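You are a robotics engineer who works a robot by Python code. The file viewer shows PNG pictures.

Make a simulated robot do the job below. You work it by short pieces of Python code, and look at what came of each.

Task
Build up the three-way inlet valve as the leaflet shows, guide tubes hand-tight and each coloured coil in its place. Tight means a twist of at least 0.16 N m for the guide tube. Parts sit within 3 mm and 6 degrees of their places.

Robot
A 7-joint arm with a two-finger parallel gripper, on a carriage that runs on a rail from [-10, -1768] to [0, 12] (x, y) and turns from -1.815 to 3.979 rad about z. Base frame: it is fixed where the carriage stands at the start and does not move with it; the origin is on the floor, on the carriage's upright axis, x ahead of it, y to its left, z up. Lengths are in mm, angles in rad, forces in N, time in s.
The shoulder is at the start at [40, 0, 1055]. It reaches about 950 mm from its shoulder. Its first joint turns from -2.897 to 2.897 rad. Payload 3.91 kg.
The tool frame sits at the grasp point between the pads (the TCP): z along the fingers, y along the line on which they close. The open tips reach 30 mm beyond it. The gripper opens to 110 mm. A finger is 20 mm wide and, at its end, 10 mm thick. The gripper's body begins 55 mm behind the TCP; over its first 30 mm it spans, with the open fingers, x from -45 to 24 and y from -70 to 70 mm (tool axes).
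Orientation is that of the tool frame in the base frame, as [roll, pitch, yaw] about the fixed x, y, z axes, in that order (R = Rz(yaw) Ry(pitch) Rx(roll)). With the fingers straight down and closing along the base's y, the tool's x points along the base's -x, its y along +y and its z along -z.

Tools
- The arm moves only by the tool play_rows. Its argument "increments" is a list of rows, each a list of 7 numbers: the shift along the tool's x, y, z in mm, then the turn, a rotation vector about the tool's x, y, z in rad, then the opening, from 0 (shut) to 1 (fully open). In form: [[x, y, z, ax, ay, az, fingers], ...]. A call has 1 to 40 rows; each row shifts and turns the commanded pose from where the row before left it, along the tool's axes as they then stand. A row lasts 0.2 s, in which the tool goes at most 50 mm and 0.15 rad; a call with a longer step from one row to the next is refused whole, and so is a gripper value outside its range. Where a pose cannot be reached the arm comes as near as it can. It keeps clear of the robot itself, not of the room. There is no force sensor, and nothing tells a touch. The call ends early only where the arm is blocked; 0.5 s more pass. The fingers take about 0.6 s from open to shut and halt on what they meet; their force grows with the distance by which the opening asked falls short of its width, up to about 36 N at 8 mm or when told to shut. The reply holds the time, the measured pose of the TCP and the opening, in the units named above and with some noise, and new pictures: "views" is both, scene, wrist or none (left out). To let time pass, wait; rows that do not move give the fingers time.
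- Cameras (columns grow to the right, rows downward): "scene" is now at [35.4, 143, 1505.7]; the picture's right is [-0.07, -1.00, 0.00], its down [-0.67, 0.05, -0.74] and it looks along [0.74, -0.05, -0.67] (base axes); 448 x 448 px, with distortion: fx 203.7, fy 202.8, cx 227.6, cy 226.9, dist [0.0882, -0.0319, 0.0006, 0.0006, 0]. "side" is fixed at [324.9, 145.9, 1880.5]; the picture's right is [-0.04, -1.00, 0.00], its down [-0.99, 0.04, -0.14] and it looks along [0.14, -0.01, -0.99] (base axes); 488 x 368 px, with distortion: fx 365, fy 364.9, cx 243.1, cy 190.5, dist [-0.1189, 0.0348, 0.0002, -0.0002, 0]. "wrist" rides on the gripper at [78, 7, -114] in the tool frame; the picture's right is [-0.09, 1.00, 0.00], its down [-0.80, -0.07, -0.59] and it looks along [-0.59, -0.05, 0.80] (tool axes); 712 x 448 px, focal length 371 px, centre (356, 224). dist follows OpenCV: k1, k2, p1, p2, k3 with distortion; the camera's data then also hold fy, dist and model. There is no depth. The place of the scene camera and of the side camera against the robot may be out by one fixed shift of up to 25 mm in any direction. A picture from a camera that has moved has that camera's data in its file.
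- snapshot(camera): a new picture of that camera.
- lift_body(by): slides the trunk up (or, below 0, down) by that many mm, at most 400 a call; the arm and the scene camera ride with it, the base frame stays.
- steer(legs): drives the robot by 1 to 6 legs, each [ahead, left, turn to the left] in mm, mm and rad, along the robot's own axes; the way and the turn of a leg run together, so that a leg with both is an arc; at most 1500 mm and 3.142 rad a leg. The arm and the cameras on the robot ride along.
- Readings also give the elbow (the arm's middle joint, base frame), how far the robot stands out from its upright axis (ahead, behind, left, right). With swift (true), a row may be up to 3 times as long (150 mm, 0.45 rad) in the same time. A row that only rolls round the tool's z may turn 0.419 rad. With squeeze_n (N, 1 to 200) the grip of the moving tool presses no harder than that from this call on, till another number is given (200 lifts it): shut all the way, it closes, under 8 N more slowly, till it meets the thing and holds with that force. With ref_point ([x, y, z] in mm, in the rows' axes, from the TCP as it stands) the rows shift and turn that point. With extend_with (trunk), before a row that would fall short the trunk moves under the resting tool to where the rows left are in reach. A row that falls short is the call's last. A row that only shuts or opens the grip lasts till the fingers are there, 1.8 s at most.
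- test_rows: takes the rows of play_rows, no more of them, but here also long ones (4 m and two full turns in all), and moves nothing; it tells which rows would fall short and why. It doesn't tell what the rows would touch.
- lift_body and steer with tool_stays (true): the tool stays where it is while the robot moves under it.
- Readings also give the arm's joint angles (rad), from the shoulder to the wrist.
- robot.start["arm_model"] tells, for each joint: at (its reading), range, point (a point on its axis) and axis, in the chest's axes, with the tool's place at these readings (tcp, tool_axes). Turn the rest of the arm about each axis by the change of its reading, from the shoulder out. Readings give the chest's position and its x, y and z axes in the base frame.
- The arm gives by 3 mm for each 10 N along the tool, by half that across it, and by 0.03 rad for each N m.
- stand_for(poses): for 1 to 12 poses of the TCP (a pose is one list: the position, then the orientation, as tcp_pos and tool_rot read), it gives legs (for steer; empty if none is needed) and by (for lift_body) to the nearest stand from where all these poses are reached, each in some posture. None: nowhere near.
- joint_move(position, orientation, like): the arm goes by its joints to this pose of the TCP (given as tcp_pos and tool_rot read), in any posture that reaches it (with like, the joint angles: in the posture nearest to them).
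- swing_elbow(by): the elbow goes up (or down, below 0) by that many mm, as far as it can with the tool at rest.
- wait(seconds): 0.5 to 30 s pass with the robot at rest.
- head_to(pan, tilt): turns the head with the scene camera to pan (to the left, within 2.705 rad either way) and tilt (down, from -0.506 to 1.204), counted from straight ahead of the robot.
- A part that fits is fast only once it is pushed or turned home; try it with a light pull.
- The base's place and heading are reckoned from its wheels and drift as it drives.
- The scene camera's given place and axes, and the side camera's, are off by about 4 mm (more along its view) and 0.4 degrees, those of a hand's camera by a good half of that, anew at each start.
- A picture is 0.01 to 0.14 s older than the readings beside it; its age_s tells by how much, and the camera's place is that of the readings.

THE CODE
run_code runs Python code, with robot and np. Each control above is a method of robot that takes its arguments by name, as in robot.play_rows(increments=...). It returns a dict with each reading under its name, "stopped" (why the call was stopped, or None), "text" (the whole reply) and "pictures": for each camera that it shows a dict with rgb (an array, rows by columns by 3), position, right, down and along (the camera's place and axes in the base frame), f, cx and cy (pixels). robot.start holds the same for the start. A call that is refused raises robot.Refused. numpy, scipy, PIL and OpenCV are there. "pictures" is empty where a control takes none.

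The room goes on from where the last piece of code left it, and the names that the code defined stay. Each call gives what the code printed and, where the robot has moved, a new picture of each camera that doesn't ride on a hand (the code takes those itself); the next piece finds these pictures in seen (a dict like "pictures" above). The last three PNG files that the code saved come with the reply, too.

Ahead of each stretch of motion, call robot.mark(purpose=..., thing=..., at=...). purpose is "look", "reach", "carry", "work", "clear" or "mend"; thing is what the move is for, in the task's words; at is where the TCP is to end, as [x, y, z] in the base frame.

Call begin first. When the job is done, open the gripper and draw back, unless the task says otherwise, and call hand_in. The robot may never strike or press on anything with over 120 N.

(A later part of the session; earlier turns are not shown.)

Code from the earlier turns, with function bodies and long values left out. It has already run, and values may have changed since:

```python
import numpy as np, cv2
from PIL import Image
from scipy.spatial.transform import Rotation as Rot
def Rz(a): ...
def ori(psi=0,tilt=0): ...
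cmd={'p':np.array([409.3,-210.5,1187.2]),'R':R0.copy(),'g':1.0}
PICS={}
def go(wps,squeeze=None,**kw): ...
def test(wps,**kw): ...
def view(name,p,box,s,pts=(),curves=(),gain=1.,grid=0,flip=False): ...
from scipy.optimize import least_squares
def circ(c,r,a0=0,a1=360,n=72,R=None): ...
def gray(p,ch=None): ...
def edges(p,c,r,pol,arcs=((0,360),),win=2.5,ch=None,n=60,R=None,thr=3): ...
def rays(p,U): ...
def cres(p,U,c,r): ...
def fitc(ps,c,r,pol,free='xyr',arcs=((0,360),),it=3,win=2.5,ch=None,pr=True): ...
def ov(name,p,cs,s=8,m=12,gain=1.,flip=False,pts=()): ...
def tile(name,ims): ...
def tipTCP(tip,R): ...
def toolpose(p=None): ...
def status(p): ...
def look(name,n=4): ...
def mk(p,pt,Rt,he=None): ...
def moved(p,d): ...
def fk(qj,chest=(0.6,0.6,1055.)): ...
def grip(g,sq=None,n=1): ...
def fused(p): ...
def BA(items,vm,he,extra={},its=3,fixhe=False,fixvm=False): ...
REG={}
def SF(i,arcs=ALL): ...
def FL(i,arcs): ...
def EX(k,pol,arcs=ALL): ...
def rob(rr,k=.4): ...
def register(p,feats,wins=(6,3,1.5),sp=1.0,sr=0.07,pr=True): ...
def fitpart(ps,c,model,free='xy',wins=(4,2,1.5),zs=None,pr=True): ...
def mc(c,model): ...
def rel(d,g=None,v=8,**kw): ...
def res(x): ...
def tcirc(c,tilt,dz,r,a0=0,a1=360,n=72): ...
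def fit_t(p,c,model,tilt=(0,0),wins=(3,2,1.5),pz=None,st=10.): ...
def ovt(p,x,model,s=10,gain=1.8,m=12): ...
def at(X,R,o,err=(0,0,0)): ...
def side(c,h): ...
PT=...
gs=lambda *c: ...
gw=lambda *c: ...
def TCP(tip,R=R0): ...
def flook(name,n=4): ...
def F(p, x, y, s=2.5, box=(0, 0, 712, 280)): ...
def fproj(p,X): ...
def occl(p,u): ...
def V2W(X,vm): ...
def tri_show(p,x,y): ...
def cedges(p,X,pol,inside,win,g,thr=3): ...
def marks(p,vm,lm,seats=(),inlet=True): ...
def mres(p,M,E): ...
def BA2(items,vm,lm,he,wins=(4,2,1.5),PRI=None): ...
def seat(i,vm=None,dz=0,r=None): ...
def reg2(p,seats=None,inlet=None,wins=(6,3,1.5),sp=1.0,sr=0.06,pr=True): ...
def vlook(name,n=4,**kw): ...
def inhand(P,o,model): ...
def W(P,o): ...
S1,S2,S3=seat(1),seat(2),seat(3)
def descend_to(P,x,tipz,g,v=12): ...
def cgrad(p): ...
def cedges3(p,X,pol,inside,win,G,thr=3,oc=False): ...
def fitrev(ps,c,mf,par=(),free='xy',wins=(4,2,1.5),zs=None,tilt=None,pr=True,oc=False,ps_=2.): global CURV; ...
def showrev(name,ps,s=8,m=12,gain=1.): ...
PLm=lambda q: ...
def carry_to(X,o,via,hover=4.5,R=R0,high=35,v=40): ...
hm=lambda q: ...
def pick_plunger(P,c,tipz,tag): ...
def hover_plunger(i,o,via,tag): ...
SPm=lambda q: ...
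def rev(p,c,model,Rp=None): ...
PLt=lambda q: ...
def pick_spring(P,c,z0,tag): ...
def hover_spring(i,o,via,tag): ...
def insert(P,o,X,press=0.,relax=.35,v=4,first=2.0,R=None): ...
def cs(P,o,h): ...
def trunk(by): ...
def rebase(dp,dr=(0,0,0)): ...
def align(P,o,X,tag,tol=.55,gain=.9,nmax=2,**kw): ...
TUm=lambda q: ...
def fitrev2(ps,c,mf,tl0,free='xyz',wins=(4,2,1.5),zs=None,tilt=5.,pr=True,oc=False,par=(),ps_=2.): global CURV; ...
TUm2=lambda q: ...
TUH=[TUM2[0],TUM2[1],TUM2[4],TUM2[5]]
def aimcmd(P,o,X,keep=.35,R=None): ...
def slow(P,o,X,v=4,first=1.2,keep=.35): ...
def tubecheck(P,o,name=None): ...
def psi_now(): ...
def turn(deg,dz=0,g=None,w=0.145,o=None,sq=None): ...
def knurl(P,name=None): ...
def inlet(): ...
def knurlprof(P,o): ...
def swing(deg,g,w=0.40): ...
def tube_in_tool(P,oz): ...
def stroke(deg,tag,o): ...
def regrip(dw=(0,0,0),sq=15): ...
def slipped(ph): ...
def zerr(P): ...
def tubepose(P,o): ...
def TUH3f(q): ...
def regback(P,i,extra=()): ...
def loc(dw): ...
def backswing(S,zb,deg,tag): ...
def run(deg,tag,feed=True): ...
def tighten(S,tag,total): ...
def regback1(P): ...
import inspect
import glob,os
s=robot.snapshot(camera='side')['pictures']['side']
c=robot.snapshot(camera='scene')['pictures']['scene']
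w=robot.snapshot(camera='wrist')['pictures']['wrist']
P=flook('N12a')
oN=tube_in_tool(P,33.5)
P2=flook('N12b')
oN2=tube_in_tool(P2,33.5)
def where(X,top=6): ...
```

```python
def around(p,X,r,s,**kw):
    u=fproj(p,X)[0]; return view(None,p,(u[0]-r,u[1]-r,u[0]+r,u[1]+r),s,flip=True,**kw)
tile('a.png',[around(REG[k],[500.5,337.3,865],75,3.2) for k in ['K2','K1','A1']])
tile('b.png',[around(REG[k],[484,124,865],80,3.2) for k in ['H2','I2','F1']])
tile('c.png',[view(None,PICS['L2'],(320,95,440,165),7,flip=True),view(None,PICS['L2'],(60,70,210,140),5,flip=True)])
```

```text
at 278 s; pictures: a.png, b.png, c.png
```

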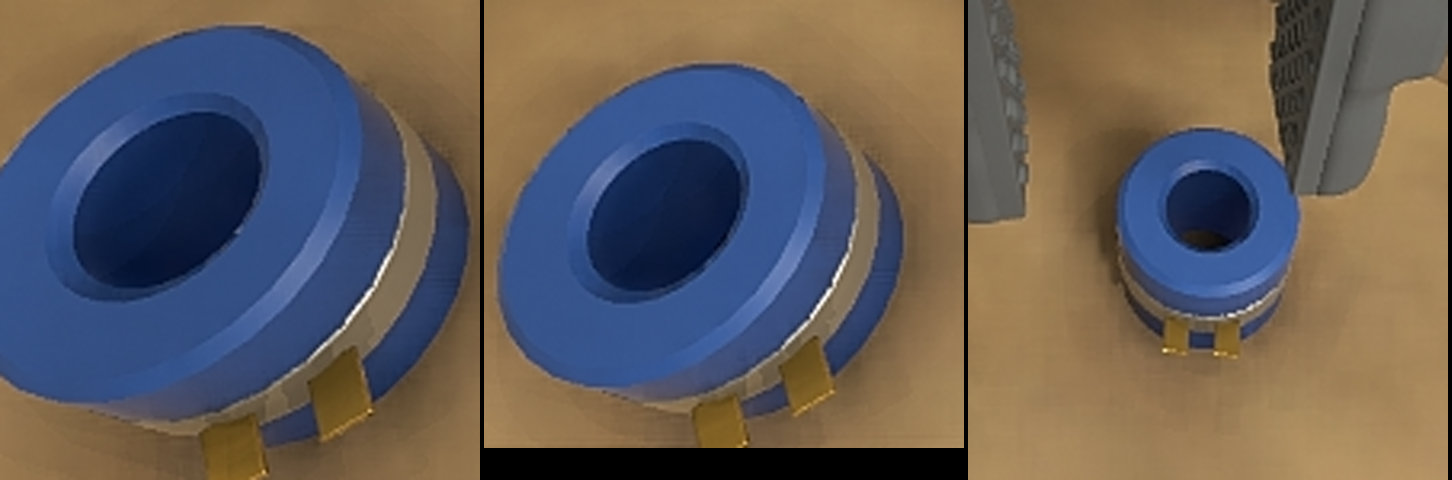

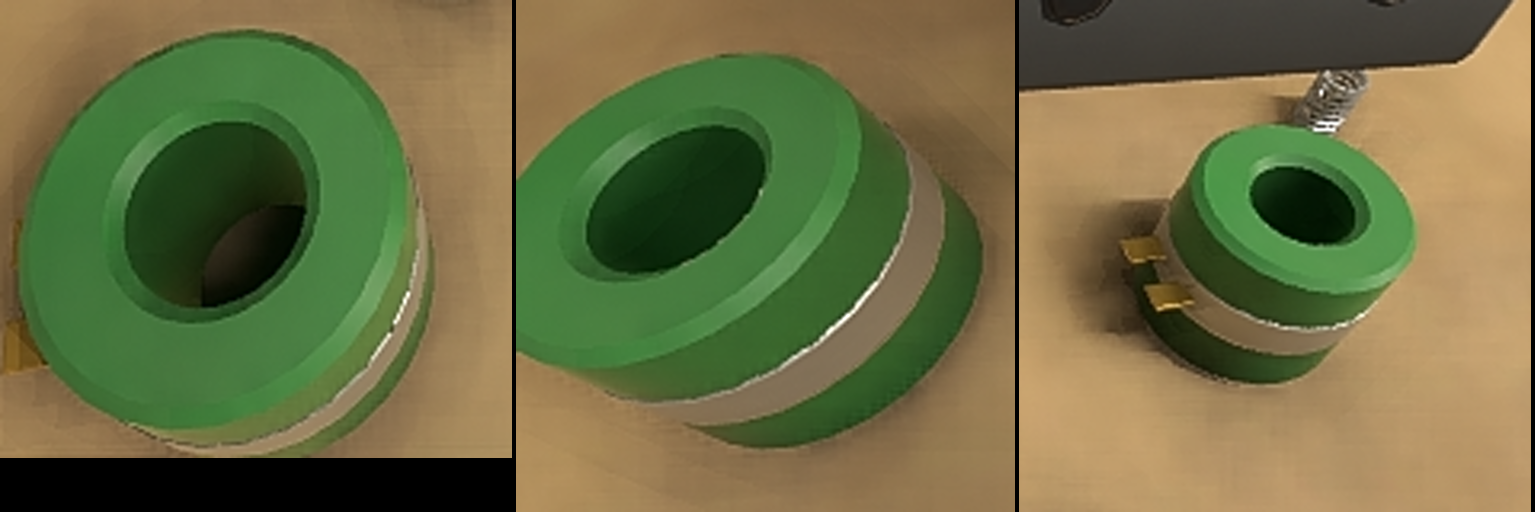

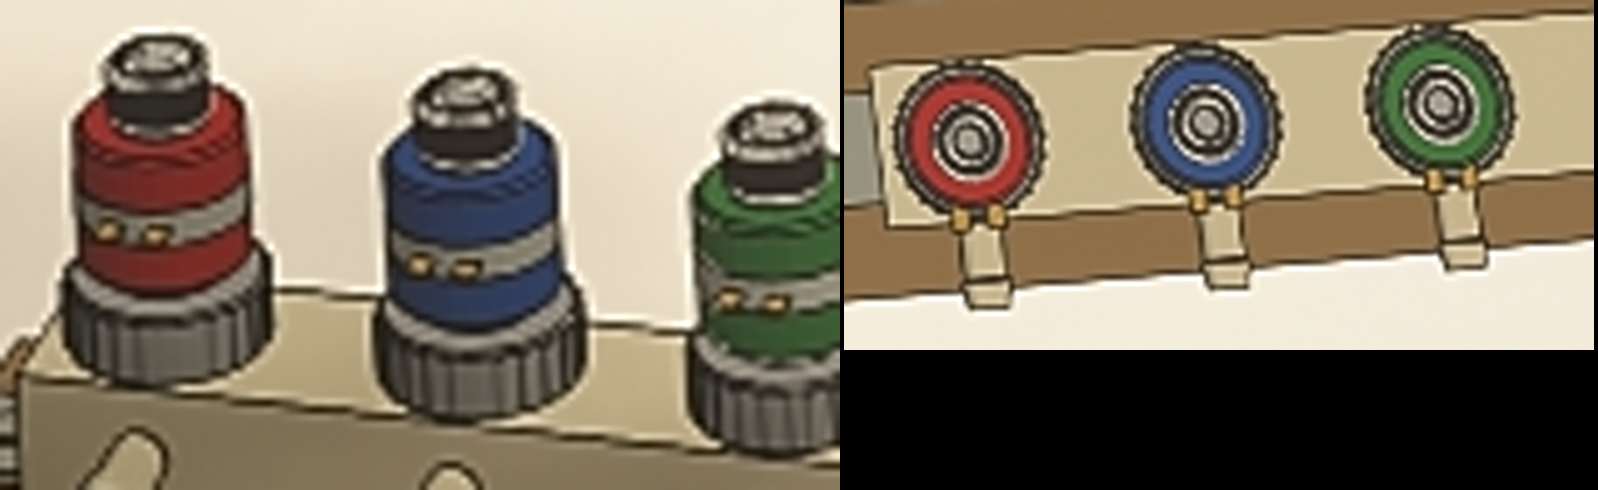

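```python
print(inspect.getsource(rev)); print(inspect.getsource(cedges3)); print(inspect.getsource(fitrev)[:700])
def COM(p):  # origin: bottom centre
    rb,ch,ro,H,b0,b1,rband=p
    return [('c',H-ch,rb,100,260,0),('c',H,rb+ch,-180,180,0),('c',H,ro-ch,-100,100,0),('c',H-ch,ro,-180,180,0),('c',b0,rband,-60,-25,0),('c',b0,rband,25,60,0),('c',0,ro,-55,-25,0),('c',0,ro,25,55,0)]
ps=[REG[k] for k in ['K1','A1','F1']]
cb,par,tl=fitrev(ps,[500.5,337.3,847],COM,par=[8.5,1.5,18,32,12,20,18.4],wins=(4,2.5,1.5,1.2),tilt=None)
showrev('a.png',ps,3.5)
ps=[REG[k] for k in ['H2','I1','F1']]
cg,par2,tl=fitrev(ps,[484,124,847],COM,par=[8.5,1.5,18,32,12,20,18.4],wins=(5,3,1.5,1.2),tilt=None)
showrev('b.png',ps,3.2)
```

```text
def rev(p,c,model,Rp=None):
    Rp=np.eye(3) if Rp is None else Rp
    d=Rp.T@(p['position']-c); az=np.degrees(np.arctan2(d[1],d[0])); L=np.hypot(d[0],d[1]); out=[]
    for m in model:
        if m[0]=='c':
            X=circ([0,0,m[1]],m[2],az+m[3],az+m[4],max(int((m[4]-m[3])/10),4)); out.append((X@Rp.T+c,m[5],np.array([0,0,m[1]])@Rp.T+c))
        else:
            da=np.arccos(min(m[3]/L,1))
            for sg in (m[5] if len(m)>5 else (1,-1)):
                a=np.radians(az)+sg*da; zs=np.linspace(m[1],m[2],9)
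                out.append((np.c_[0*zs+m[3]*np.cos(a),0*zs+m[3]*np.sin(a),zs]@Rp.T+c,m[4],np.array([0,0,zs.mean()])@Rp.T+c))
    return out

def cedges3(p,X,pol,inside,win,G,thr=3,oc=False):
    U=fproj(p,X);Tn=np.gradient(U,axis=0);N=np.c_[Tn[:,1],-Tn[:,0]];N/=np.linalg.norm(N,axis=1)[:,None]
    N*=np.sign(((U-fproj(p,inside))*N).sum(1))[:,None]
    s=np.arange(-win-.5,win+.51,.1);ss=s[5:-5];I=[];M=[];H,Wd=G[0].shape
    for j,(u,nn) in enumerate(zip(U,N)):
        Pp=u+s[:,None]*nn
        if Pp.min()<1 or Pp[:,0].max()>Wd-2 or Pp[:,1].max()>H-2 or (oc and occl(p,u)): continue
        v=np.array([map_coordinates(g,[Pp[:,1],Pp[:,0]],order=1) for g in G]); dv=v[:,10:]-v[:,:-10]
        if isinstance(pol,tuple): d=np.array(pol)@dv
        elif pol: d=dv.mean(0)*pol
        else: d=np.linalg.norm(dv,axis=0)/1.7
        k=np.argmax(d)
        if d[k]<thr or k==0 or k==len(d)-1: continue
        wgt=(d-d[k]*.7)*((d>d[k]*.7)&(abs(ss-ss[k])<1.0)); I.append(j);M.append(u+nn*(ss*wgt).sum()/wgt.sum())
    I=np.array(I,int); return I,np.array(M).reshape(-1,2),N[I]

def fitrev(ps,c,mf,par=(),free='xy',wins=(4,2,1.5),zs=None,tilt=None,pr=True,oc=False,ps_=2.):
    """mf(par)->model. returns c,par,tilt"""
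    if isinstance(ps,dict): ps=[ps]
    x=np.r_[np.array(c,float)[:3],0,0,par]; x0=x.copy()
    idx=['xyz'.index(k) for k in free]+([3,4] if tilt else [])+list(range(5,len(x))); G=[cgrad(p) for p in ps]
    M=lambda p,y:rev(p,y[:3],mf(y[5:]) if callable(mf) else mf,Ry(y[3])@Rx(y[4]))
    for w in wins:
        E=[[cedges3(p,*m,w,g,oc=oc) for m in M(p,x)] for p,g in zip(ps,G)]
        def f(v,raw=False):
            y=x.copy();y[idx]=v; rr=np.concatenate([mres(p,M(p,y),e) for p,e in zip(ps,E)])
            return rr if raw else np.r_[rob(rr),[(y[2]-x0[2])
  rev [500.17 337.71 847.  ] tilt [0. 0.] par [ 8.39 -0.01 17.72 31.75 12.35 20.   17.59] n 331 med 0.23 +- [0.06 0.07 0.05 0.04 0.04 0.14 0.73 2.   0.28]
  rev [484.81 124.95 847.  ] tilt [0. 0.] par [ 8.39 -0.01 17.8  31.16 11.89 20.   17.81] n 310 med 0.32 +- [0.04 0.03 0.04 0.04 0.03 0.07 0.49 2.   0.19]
at 278 s; pictures: a.png, b.png
```

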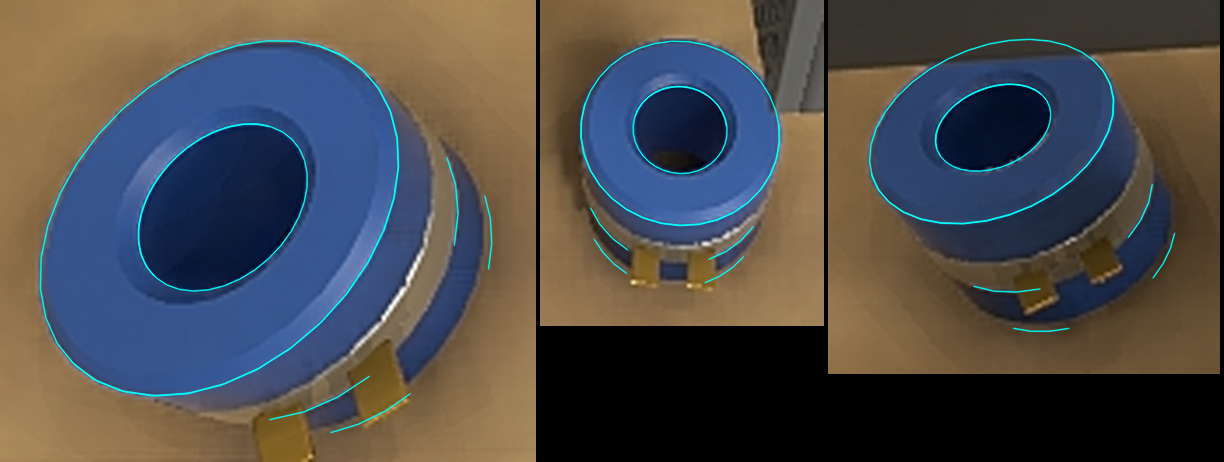

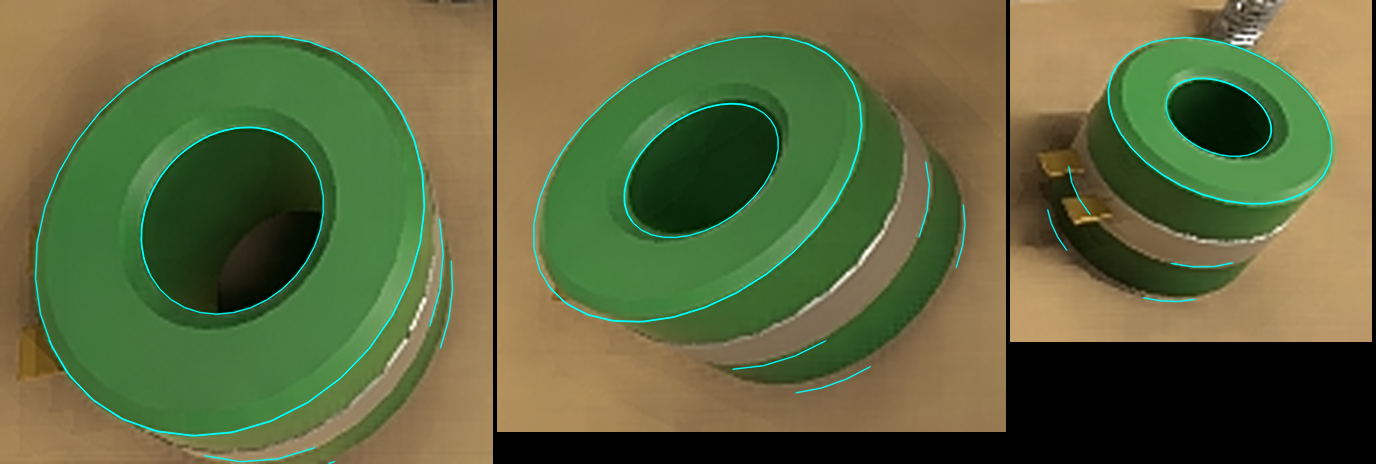

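```python
COIL=[('c',31.5,8.4,-180,180,0),('c',31.5,17.75,90,270,0),('c',12.2,17.9,-70,-30,0),('c',12.2,17.9,30,70,0),('s',22,30,17.75,0)]
TP=dict(z=16.8,r0=18.5,r1=25.,y0=2.6,y1=7.4)
def tlines(c,th,tp,Rp=np.eye(3)):
    R=Rp@Rz(th); out=[]; t=np.linspace(0,1,7)[:,None]
    z,r0,r1,y0,y1=[tp[k] for k in('z','r0','r1','y0','y1')]
    for sg in (1,-1):
        ins=np.array([(r0+r1)/2,sg*(y0+y1)/2,z])@R.T+c
        for a,b in (([r0+.5,y0],[r1-.7,y0]),([r0+.5,y1],[r1-.7,y1]),([r1,y0+.7],[r1,y1-.7])):
            X=np.array([a[0],sg*a[1],z])*(1-t)+np.array([b[0],sg*b[1],z])*t
            out.append((X@R.T+c,0,ins))
    return out
def fitterm(ps,c,th,free=(),wins=(3,2,1.2),Rp=np.eye(3),pr=True):
    if isinstance(ps,dict): ps=[ps]
    x=np.r_[th,[TP[k] for k in free]]; x0=x.copy(); G=[cgrad(p) for p in ps]
    M=lambda y:tlines(c,y[0],{**TP,**dict(zip(free,y[1:]))},Rp)
    for w in wins:
        E=[[cedges3(p,*m,w,g) for m in M(x)] for p,g in zip(ps,G)]
        f=lambda y:np.r_[rob(np.concatenate([mres(p,M(y),e) for p,e in zip(ps,E)])),(y[1:]-x0[1:])/1.5]
        s=least_squares(f,x);x=s.x
    global CURV
    CURV=[[fproj(p,m[0]) for m in M(x)] for p in ps]
    if pr: print('  term',x,'n',len(s.fun),'med %.2f'%np.median(abs(s.fun)))
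    return x[0]
ps=[REG[k] for k in ['K2','K1','A1','F1']]
cb,_,_=fitrev(ps[1:],cb,COIL,wins=(2,1.5))
thb=fitterm(ps,cb,-153,free=('z','r1','y0','y1'),wins=(4,3,2,1.2)); showrev('a.png',ps,5)
ps=[REG[k] for k in ['H2','I1','F1']]
cg,_,_=fitrev(ps,cg,COIL,wins=(2,1.5))
thg=fitterm(REG['F1'],cg,117,wins=(5,3,2,1.2)); showrev('b.png',REG['F1'],10)
```

```text
rev [500.33 337.85 847.  ] tilt [0. 0.] par [] n 225 med 0.28 +- [0.04 0.04]
  term [-153.22   14.78   22.49    2.57    7.64] n 128 med 0.36
  rev [484.66 124.85 847.  ] tilt [0. 0.] par [] n 201 med 0.38 +- [0.04 0.04]
  term [120.92] n 19 med 0.44
at 278 s; pictures: a.png, b.png
```

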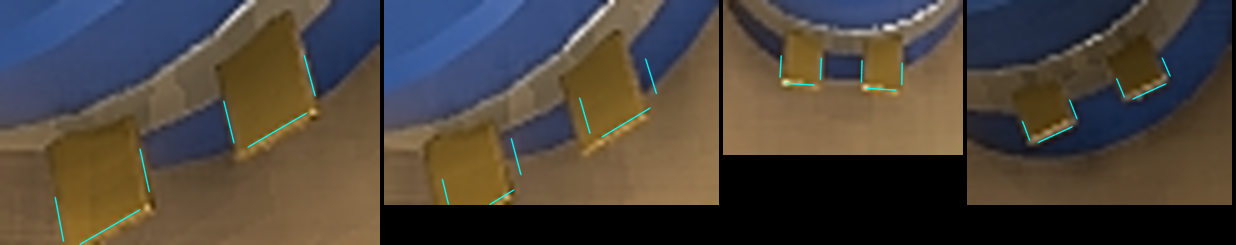

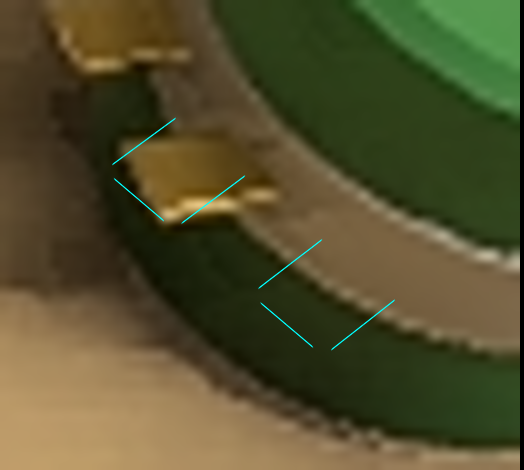

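```python
TP=dict(z=16.5,r0=17.5,r1=23.2,y0=2.55,y1=7.55)
thg=fitterm([REG['F1'],REG['H2']],cg,96,wins=(4,3,2,1.2)); showrev('b.png',[REG['F1'],REG['H2']],6)
Rb=ori(27)
wps=[(np.r_[cmd['p'][:2],1012],None,.5),(TCP([cb[0]+15,cb[1]-10,950],Rb),ori(18),.5),(TCP([cb[0],cb[1],895],Rb),Rb,.5),(TCP([cb[0],cb[1],857],Rb),Rb,.5,14)]
test(wps,start=dict(cmd,g=.5))
```

```text
term [95.5] n 33 med 0.25
26 every row is in reach
at 278 s; pictures: scene, side, b.png
```

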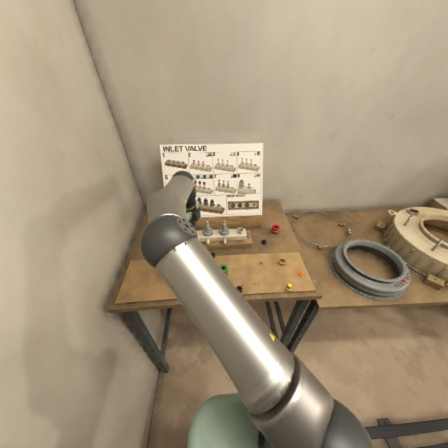

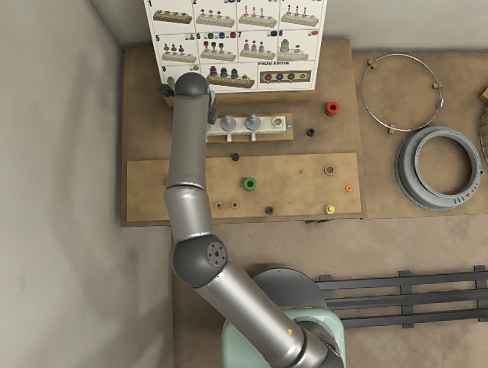

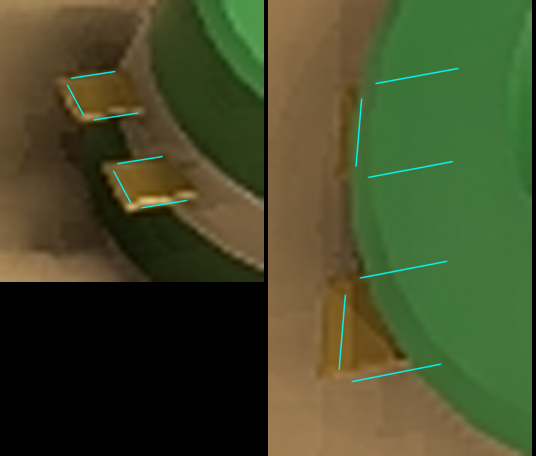

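```python
robot.mark(purpose='clear',thing='guide tube',at=[651,246,1012])
grip(.5)
robot.mark(purpose='reach',thing='blue coil',at=[float(cb[0]),float(cb[1]),887])
go(wps)
P=flook('O1')
c,_,_=fitrev(P,cb,COIL,wins=(5,3,1.5)); im1=showrev(None,P,4,m=40)
th=fitterm(P,c,-153,wins=(4,2,1.2)); im2=showrev(None,P,4,m=30)
pt,Rt=P['tool']; print('in tool',Rt.T@(c-pt),'psi',psi_now()+zerr(P),'term-psi',(th-180-psi_now()-zerr(P))%360)
tile('a.png',im1+im2)
```

```text
t 279.0 tcp [651.6 246.1 933.1] err [ 0.81  0.27 -0.6 ] rot err deg [0.07 0.01 0.21] grip 55.4 q [-0.81, 1.061, -0.902, 1.136, 0.798, 1.281, 1.943] elbow [296.6, 230.4, 1212.5] chest 1051.0  
t 284.7 tcp [498.7 338.4 887.9] err [-1.63  0.55  0.9 ] rot err deg [ 0.16  0.02 -0.09] grip 55.4 q [-0.941, 0.771, -0.447, 1.593, 0.41, 0.869, -0.133] elbow [225.4, 222.9, 1296.8] chest 1049.7  
  fused-cmd [-1.22  0.77  1.08] [ 0.17 -0.   -0.08]
  rev [500.98 338.39 847.  ] tilt [0. 0.] par [] n 73 med 0.26 +- [0.08 0.06]
  term [-153.2] n 40 med 0.36
in tool [-1.51 -1.16 41.08] psi 26.924339766548265 term-psi 359.8773695736981
at 285 s; pictures: scene, side, a.png
```

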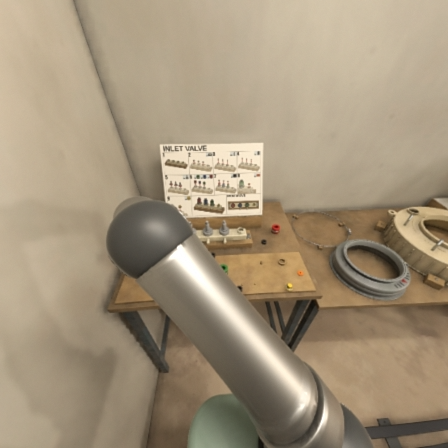

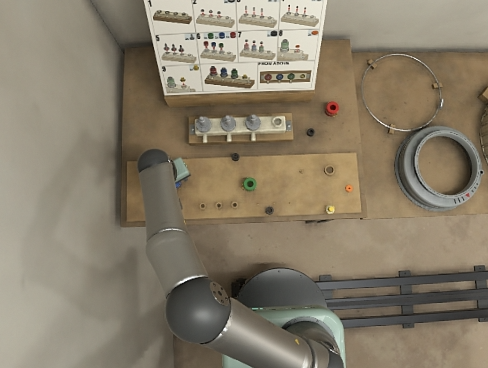

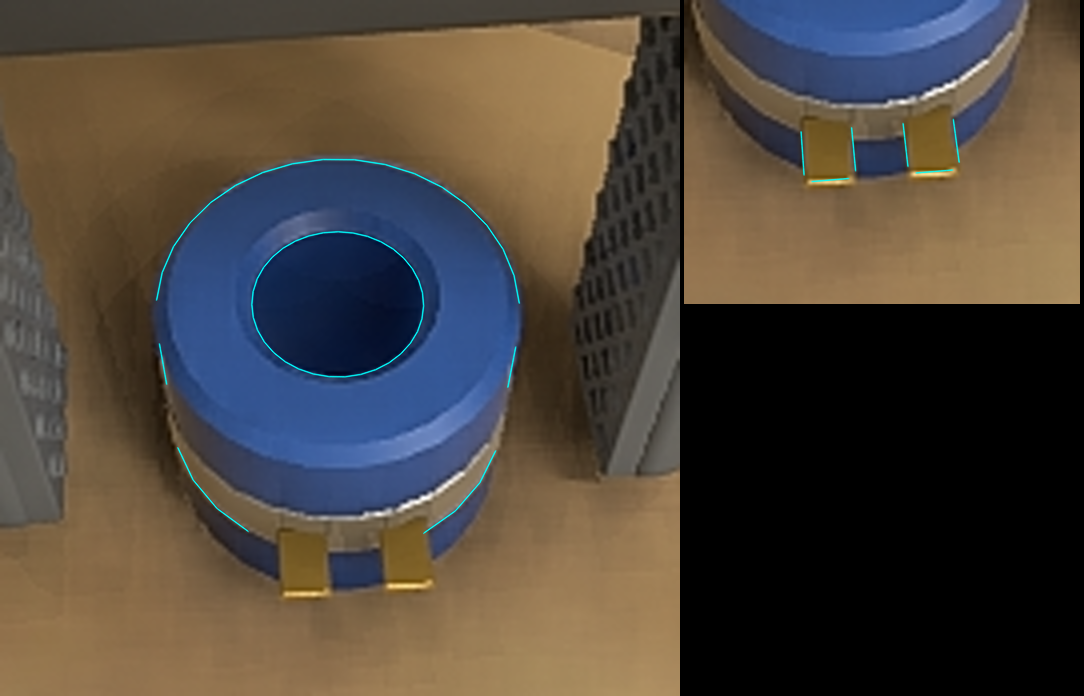

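```python
grip(0,15)
def coil_in_tool(P,oz,o0=(0,0),show='a.png'):
    pt,Rt=P['tool']; Rp=Rt@np.diag([1,-1,-1])   # part axes = tool axes flipped: +x towards the camera
    c,_,tl=fitrev(P,pt+Rt@[o0[0],o0[1],oz],COIL[:2]+COIL[2:4],wins=(4,2.5,1.5)); im1=showrev(None,P,4,m=40)
    az=np.degrees(np.arctan2(Rt[1,0],Rt[0,0]))
    th=fitterm(P,c,az,wins=(4,2,1.2)); im2=showrev(None,P,4,m=30)
    o=Rt.T@(c-pt); print('  in tool',o,'terminals vs tool x (ccw)',th-az)
    if show: tile(show,im1+im2)
    return o,th-az
P=flook('O2'); oB,dB=coil_in_tool(P,P['tool'][0][2]-847,(-1.5,0))
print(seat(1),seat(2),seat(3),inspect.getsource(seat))
```

```text
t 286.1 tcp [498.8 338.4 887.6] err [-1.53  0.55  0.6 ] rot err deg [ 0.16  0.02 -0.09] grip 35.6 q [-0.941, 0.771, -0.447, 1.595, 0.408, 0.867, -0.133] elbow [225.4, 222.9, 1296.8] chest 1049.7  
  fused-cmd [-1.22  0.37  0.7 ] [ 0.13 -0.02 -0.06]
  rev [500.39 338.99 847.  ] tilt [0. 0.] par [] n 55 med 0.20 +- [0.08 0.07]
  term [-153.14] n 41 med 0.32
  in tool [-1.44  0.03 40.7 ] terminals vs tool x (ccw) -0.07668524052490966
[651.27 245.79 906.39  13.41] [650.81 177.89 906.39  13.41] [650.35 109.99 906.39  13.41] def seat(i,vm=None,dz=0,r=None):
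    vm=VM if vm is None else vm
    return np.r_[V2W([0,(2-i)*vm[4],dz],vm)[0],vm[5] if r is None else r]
at 286 s; pictures: scene, side, a.png
```

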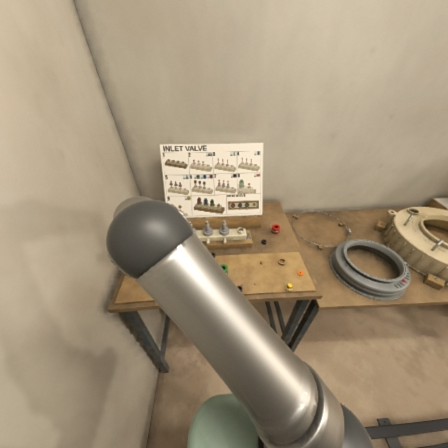

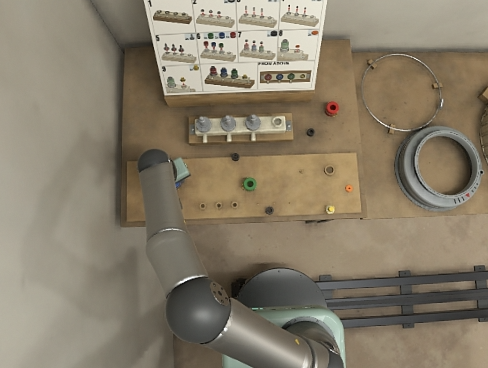

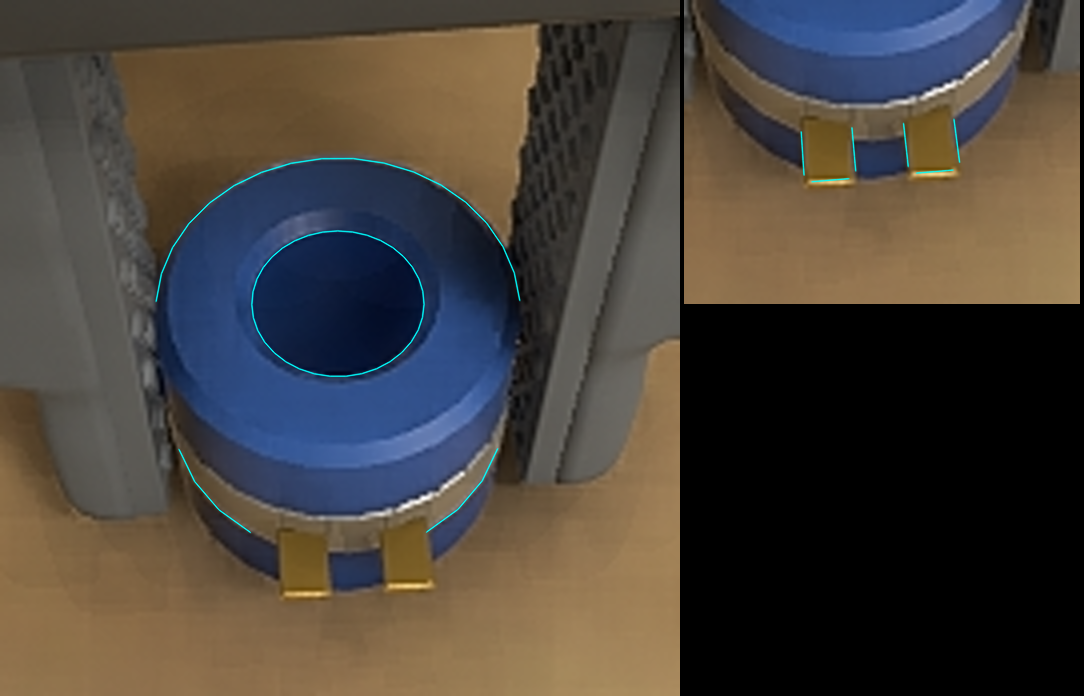

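```python
RC=ori(-0.39-dB)
X=np.r_[S2[:2],956.]
robot.mark(purpose='carry',thing='blue coil',at=[float(v) for v in at([X[0],X[1],916.3],RC,oB)])
go([(cmd['p']+[0,0,45],None,0),(at([590,240,992],ori(10),oB),ori(10),0),(at([X[0],X[1],992],RC,oB),RC,0),(at([X[0],X[1],968],RC,oB),RC,0,12),(at(X,RC,oB),RC,0,6)],blend=30)
P=vlook('O3'); oB2,dB2=coil_in_tool(P,oB[2],oB[:2])
print('off',W(P,oB2)-X)
c,_,_=fitrev(P,np.r_[S2[:2],899.8],TUH[1:],wins=(4,2,1.5)); showrev('b.png',P,5,m=50); print(c,TUH)
view('c.png',P,(0,0,712,280),2,flip=True);
```

```text
t 289.2 tcp [650.5 177.2 995.6] err [ 1.13 -0.67 -1.1 ] rot err deg [-0.03  0.11  0.28] grip 35.8 q [-0.6, 0.824, -0.586, 1.203, 0.443, 1.244, 0.024] elbow [301.5, 152.8, 1284.0] chest 1051.0  
  reg d [-0.21 -0.14 -0.23  0.    0.01 -0.02] n 123 med 0.14 tool [649.42 176.86 995.78] -cmd [ 0.04 -1.   -0.92] rot-cmd [-0.    0.2   0.17]
  rev [650.89 176.99 955.07] tilt [0. 0.] par [] n 57 med 0.18 +- [0.08 0.07]
  term [179.88] n 42 med 0.36
  in tool [-1.61  0.13 40.7 ] terminals vs tool x (ccw) 0.022879547666917688
off [ 0.07 -0.9  -0.93]
  rev [650.79 178.13 899.8 ] tilt [0. 0.] par [] n 28 med 0.40 +- [0.12 0.17]
[650.79 178.13 899.8 ] [('c', 0.3, np.float64(20.934649852168654), -60, 60, (0.6, 0.3, -0.9)), ('c', np.float64(14.132458549032403), np.float64(20.883493020426023), -55, 55, -1), ('c', np.float64(14.332458549032403), np.float64(11.690949983291853), -55, 55, 1), ('s', 20, np.float64(46.99995216797169), np.float64(7.903158535766612), 0)]
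at 289 s; pictures: scene, side, a.png, b.png, c.png
```

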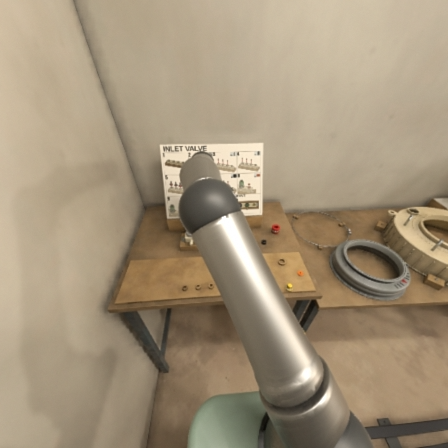

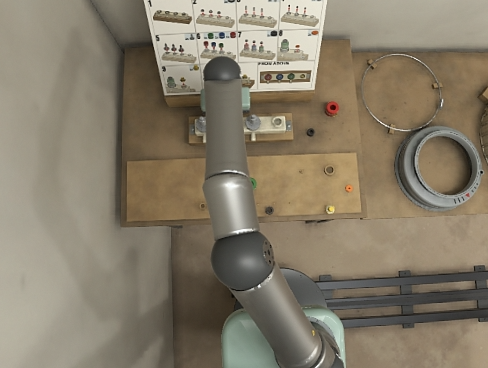

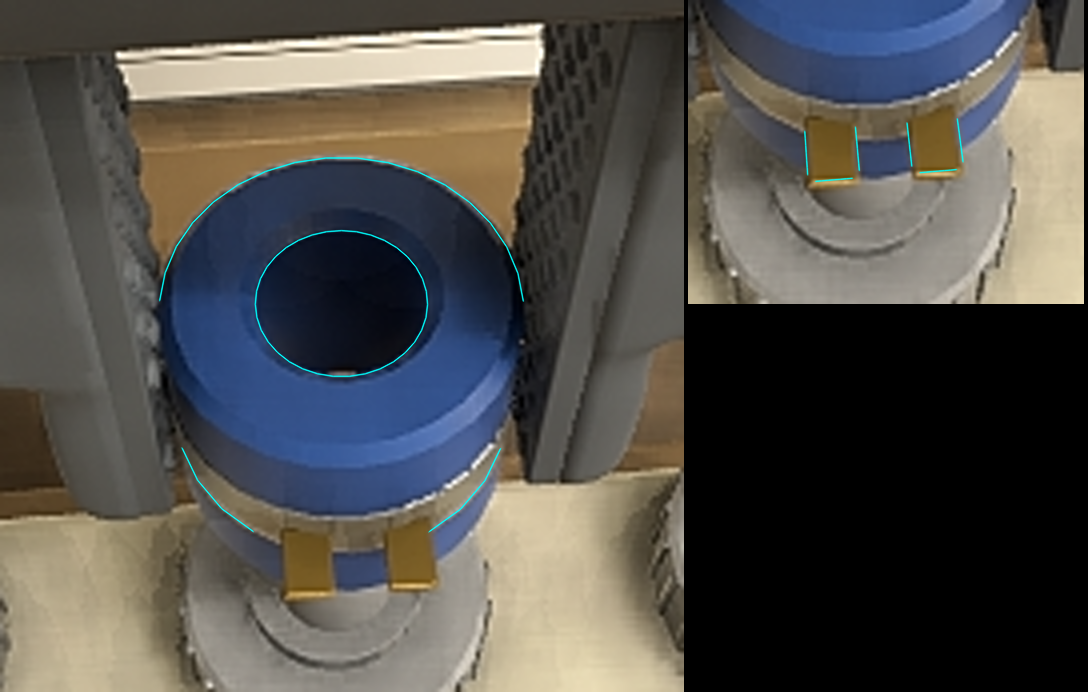

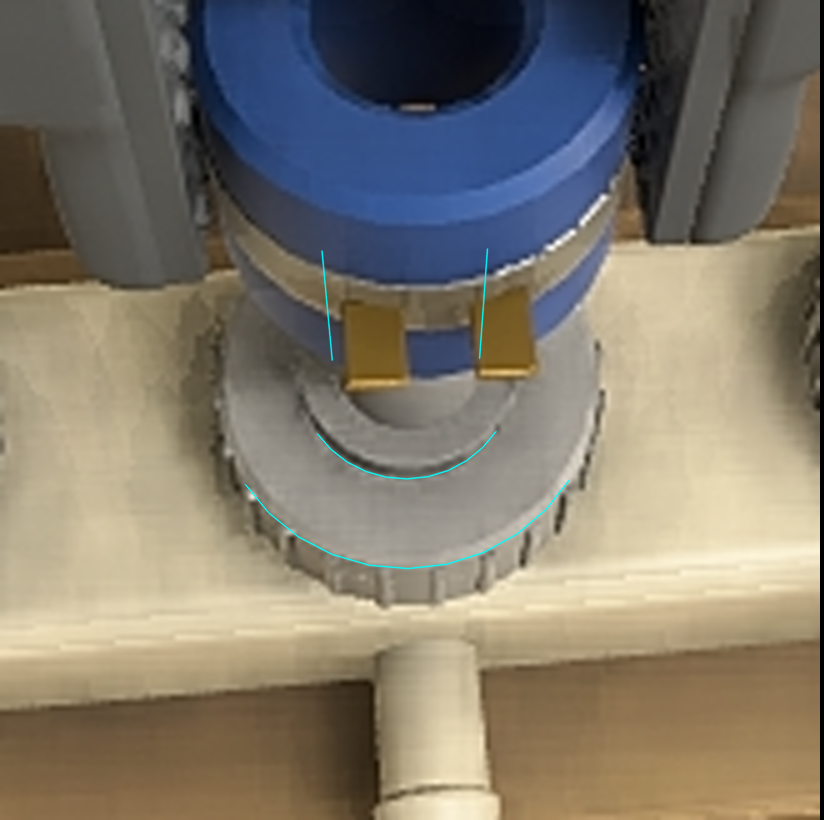

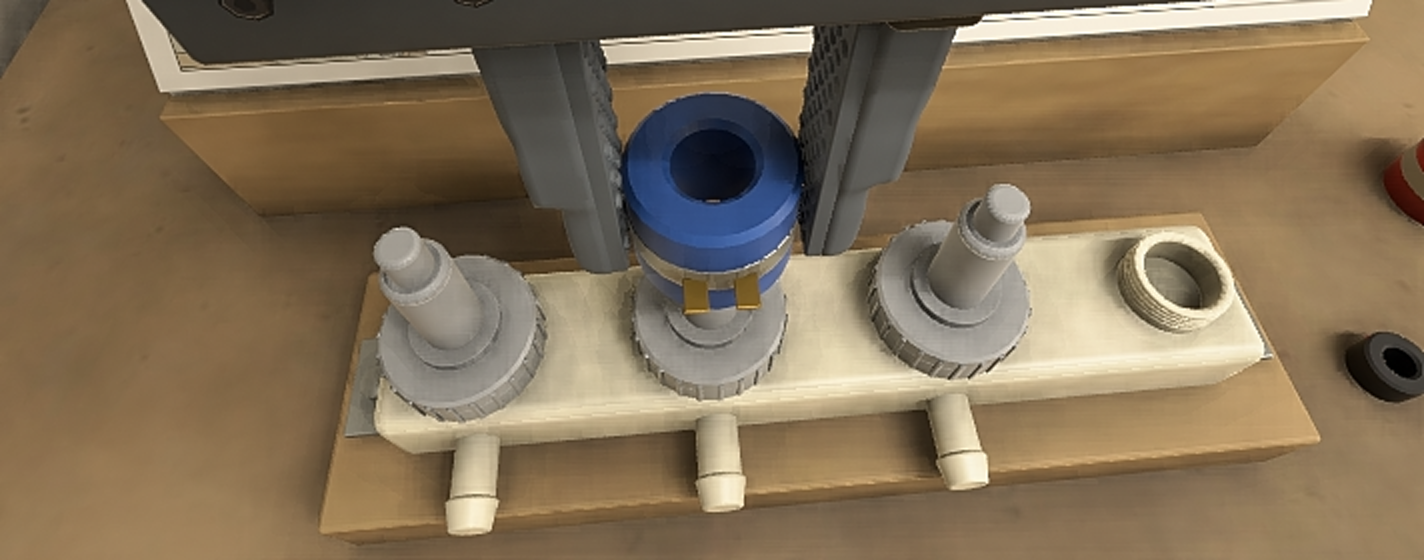

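```python
X=np.r_[S2[0],S2[1]+.1,916.0]
t=aimcmd(P,oB2,X,.5); print(t-cmd['p'])
go([(np.r_[t[:2],cmd['p'][2]-3],None,0,3),(np.r_[t[:2],cmd['p'][2]-9],None,0,4),(t+[0,0,4],None,0,9),(t,None,0,3)],blend=1.)
P=vlook('O4'); o4,d4=coil_in_tool(P,oB[2],oB[:2]); print('coil',W(P,o4),'off',W(P,o4)-X)
view('c.png',P,(0,0,712,280),2,flip=True);
```

```text
[ -0.1    0.65 -39.43]
t 290.8 tcp [650.3 178.1 958.8] err [ 1.03 -0.42  1.53] rot err deg [ 0.09 -0.06  0.16] grip 35.4 q [-0.599, 0.855, -0.565, 1.246, 0.456, 1.166, 0.017] elbow [305.9, 154.8, 1276.9] chest 1051.2  
  reg d [-0.45 -0.65 -0.2  -0.    0.01 -0.02] n 124 med 0.15 tool [648.78 177.79 959.49] -cmd [-0.49 -0.73  2.22] rot-cmd [0.02 0.02 0.1 ]
  rev [648.85 178.07 918.78] tilt [0. 0.] par [] n 46 med 0.51 +- [0.1  0.09]
  term [175.47] n 33 med 0.58
  in tool [-0.09  0.27 40.7 ] terminals vs tool x (ccw) -4.307839645360502
coil [648.85 178.07 918.78] off [-1.96  0.08  2.78]
at 291 s; pictures: scene, side, a.png, c.png
```

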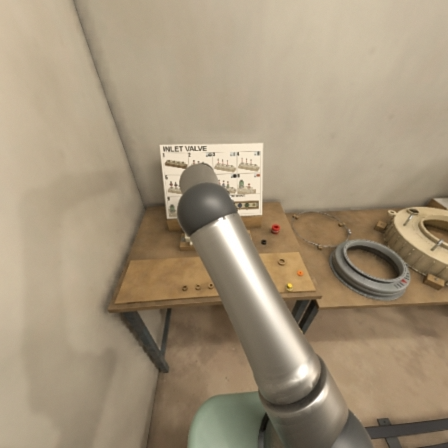

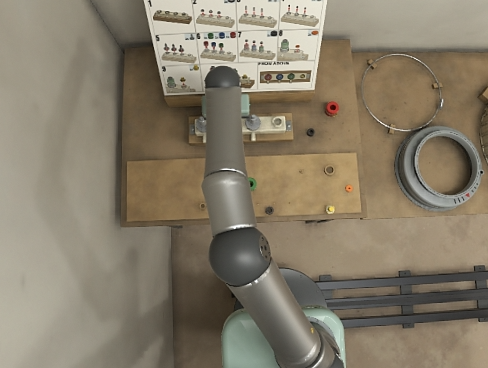

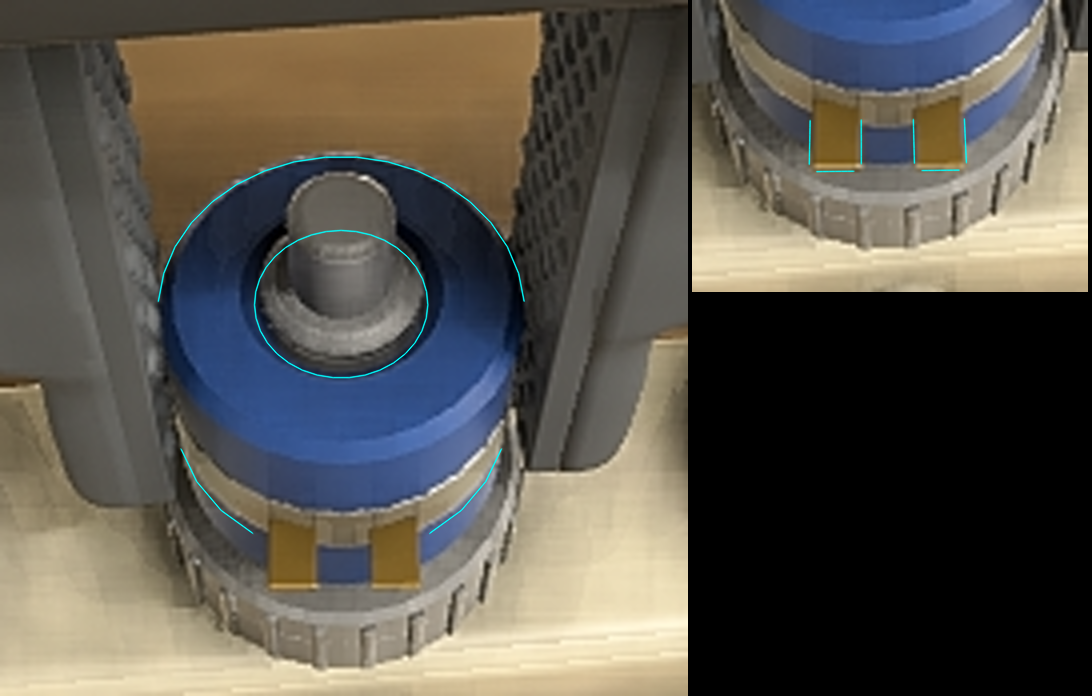

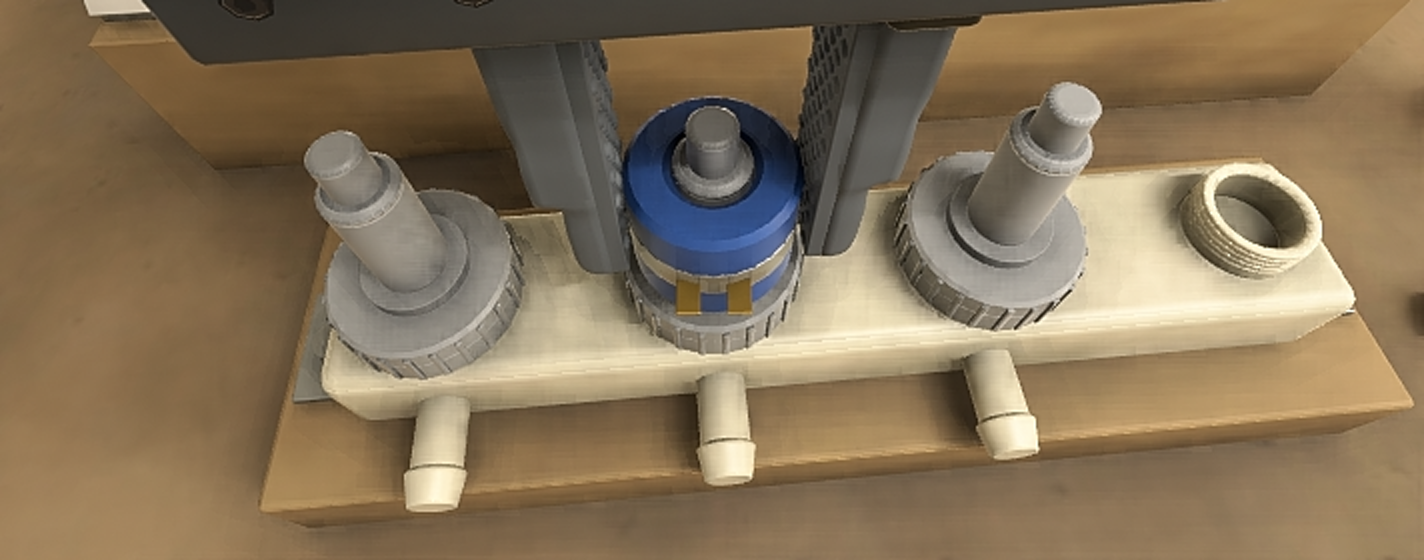

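```python
P5=vlook('O5')
tile('a.png',[view(None,REG[k],(295,95,415,245),4.2,flip=True,grid=0) for k in ('O2','O3','O5')])
COIL2=[('c',31.5,17.75,90,270,0),('c',12.2,17.9,-70,-30,0),('c',12.2,17.9,30,70,0),('c',20.3,17.9,-70,70,0),('s',22,30,17.75,0),('c',33,9.9,-80,80,0),('c',33,16.3,-70,70,0),('c',31.5,17.75,-70,70,0)]
for k in ('O2','O3','O5'):
    p=REG[k]; pt,Rt=p['tool']; c,_,_=fitrev(p,pt+Rt@oB,COIL2,free='xyz',wins=(4,2.5,1.5)); print(k,Rt.T@(c-pt))
showrev('b.png',p,6)
```

```text
reg d [-0.45 -0.65 -0.2  -0.    0.01 -0.02] n 124 med 0.15 tool [648.78 177.79 959.49] -cmd [-0.49 -0.73  2.22] rot-cmd [0.02 0.02 0.1 ]
  rev [500.04 338.87 847.62] tilt [0. 0.] par [] n 82 med 0.21 +- [0.21 0.09 0.41]
O2 [-1.07  0.09 40.08]
  rev [650.88 177.07 954.98] tilt [0. 0.] par [] n 84 med 0.30 +- [0.21 0.06 0.4 ]
O3 [-1.61  0.21 40.8 ]
  rev [650.27 177.98 917.1 ] tilt [0. 0.] par [] n 89 med 0.23 +- [0.22 0.06 0.41]
O5 [-1.51  0.19 42.39]
at 291 s; pictures: a.png, b.png
```

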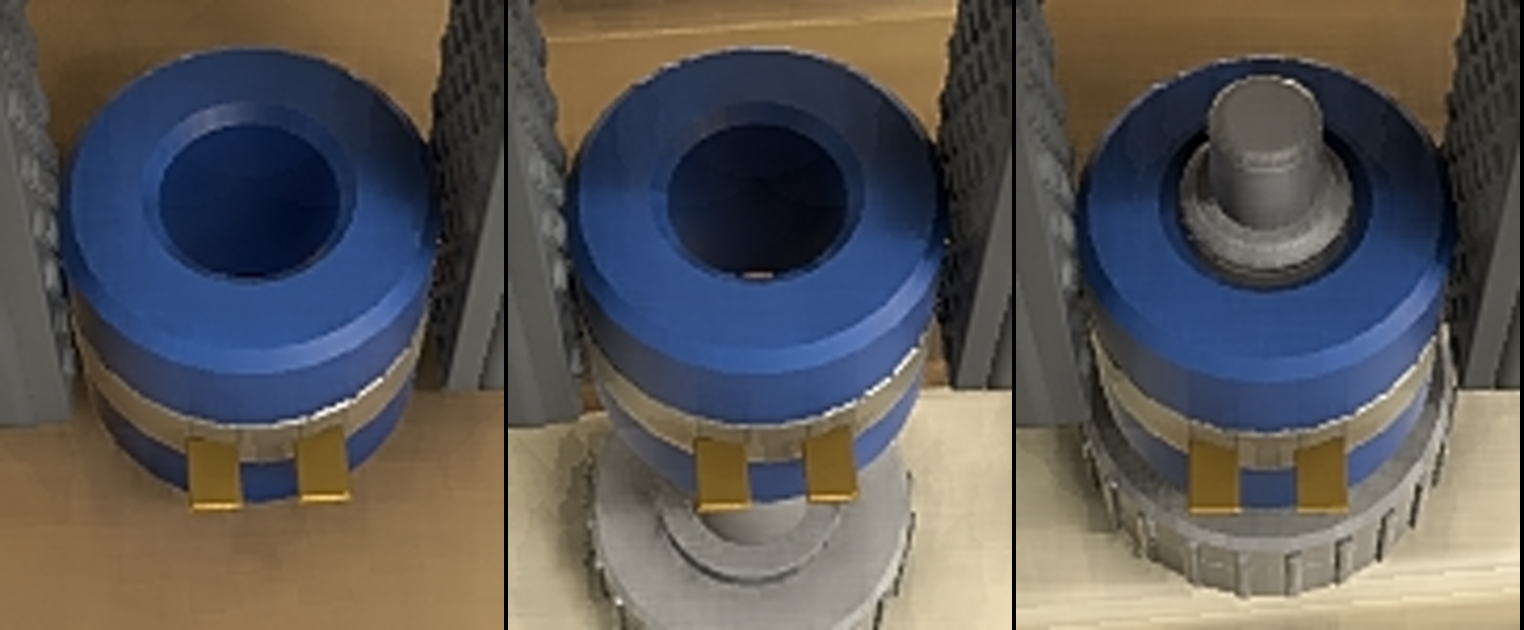

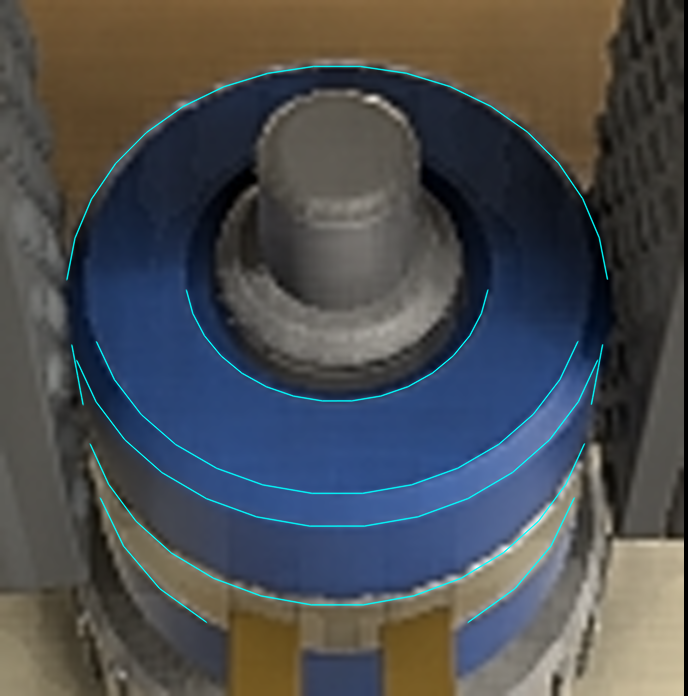

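```python
def TM(p):
    zc,zs,rs,zp,rp=p
    return [('c',14.2,20.9,-55,55,0),('c',14.3,11.7,-55,55,0),('c',zc,11.7,-70,70,0),('c',zc,7.9,-60,60,0),('s',20,46,7.9,0),('c',zs,7.9,-60,60,0),('s',53,60,rp,0),('c',zp,rp-.6,100,260,0)]
for k,S in (('O5',S1),('O5',S3),('O3',S1),('O3',S3)):
    c,par,_=fitrev(REG[k],np.r_[S[:2],899.8],TM,par=[16.5,48.5,6.5,62.4,5.3],wins=(1.5,1.2,1.),ps_=1.)
    globals()['im_%s_%d'%(k,S[1])]=showrev(None,REG[k],6)[0]
tile('a.png',[im_O5_245,im_O5_109])
tile('b.png',[around(REG['O5'],np.r_[S[:2],935],68,5.5) for S in (S1,S3)])
```

```text
rev [651.31 245.82 899.8 ] tilt [0. 0.] par [17.87 48.71  6.5  62.76  5.12] n 107 med 0.23 +- [0.08 0.07 0.26 0.22 1.   0.21 0.07]
  rev [650.49 109.84 899.8 ] tilt [0. 0.] par [17.82 48.75  6.5  62.48  5.1 ] n 96 med 0.22 +- [0.09 0.09 0.28 0.25 1.   0.2  0.08]
  rev [651.26 245.8  899.8 ] tilt [0. 0.] par [17.54 48.44  6.5  62.5   5.32] n 100 med 0.18 +- [0.09 0.08 0.38 0.31 1.   0.31 0.11]
  rev [650.4  109.86 899.8 ] tilt [0. 0.] par [17.88 48.51  6.5  62.67  5.09] n 106 med 0.25 +- [0.1  0.1  0.35 0.33 1.   0.3  0.1 ]
at 291 s; pictures: a.png, b.png
```

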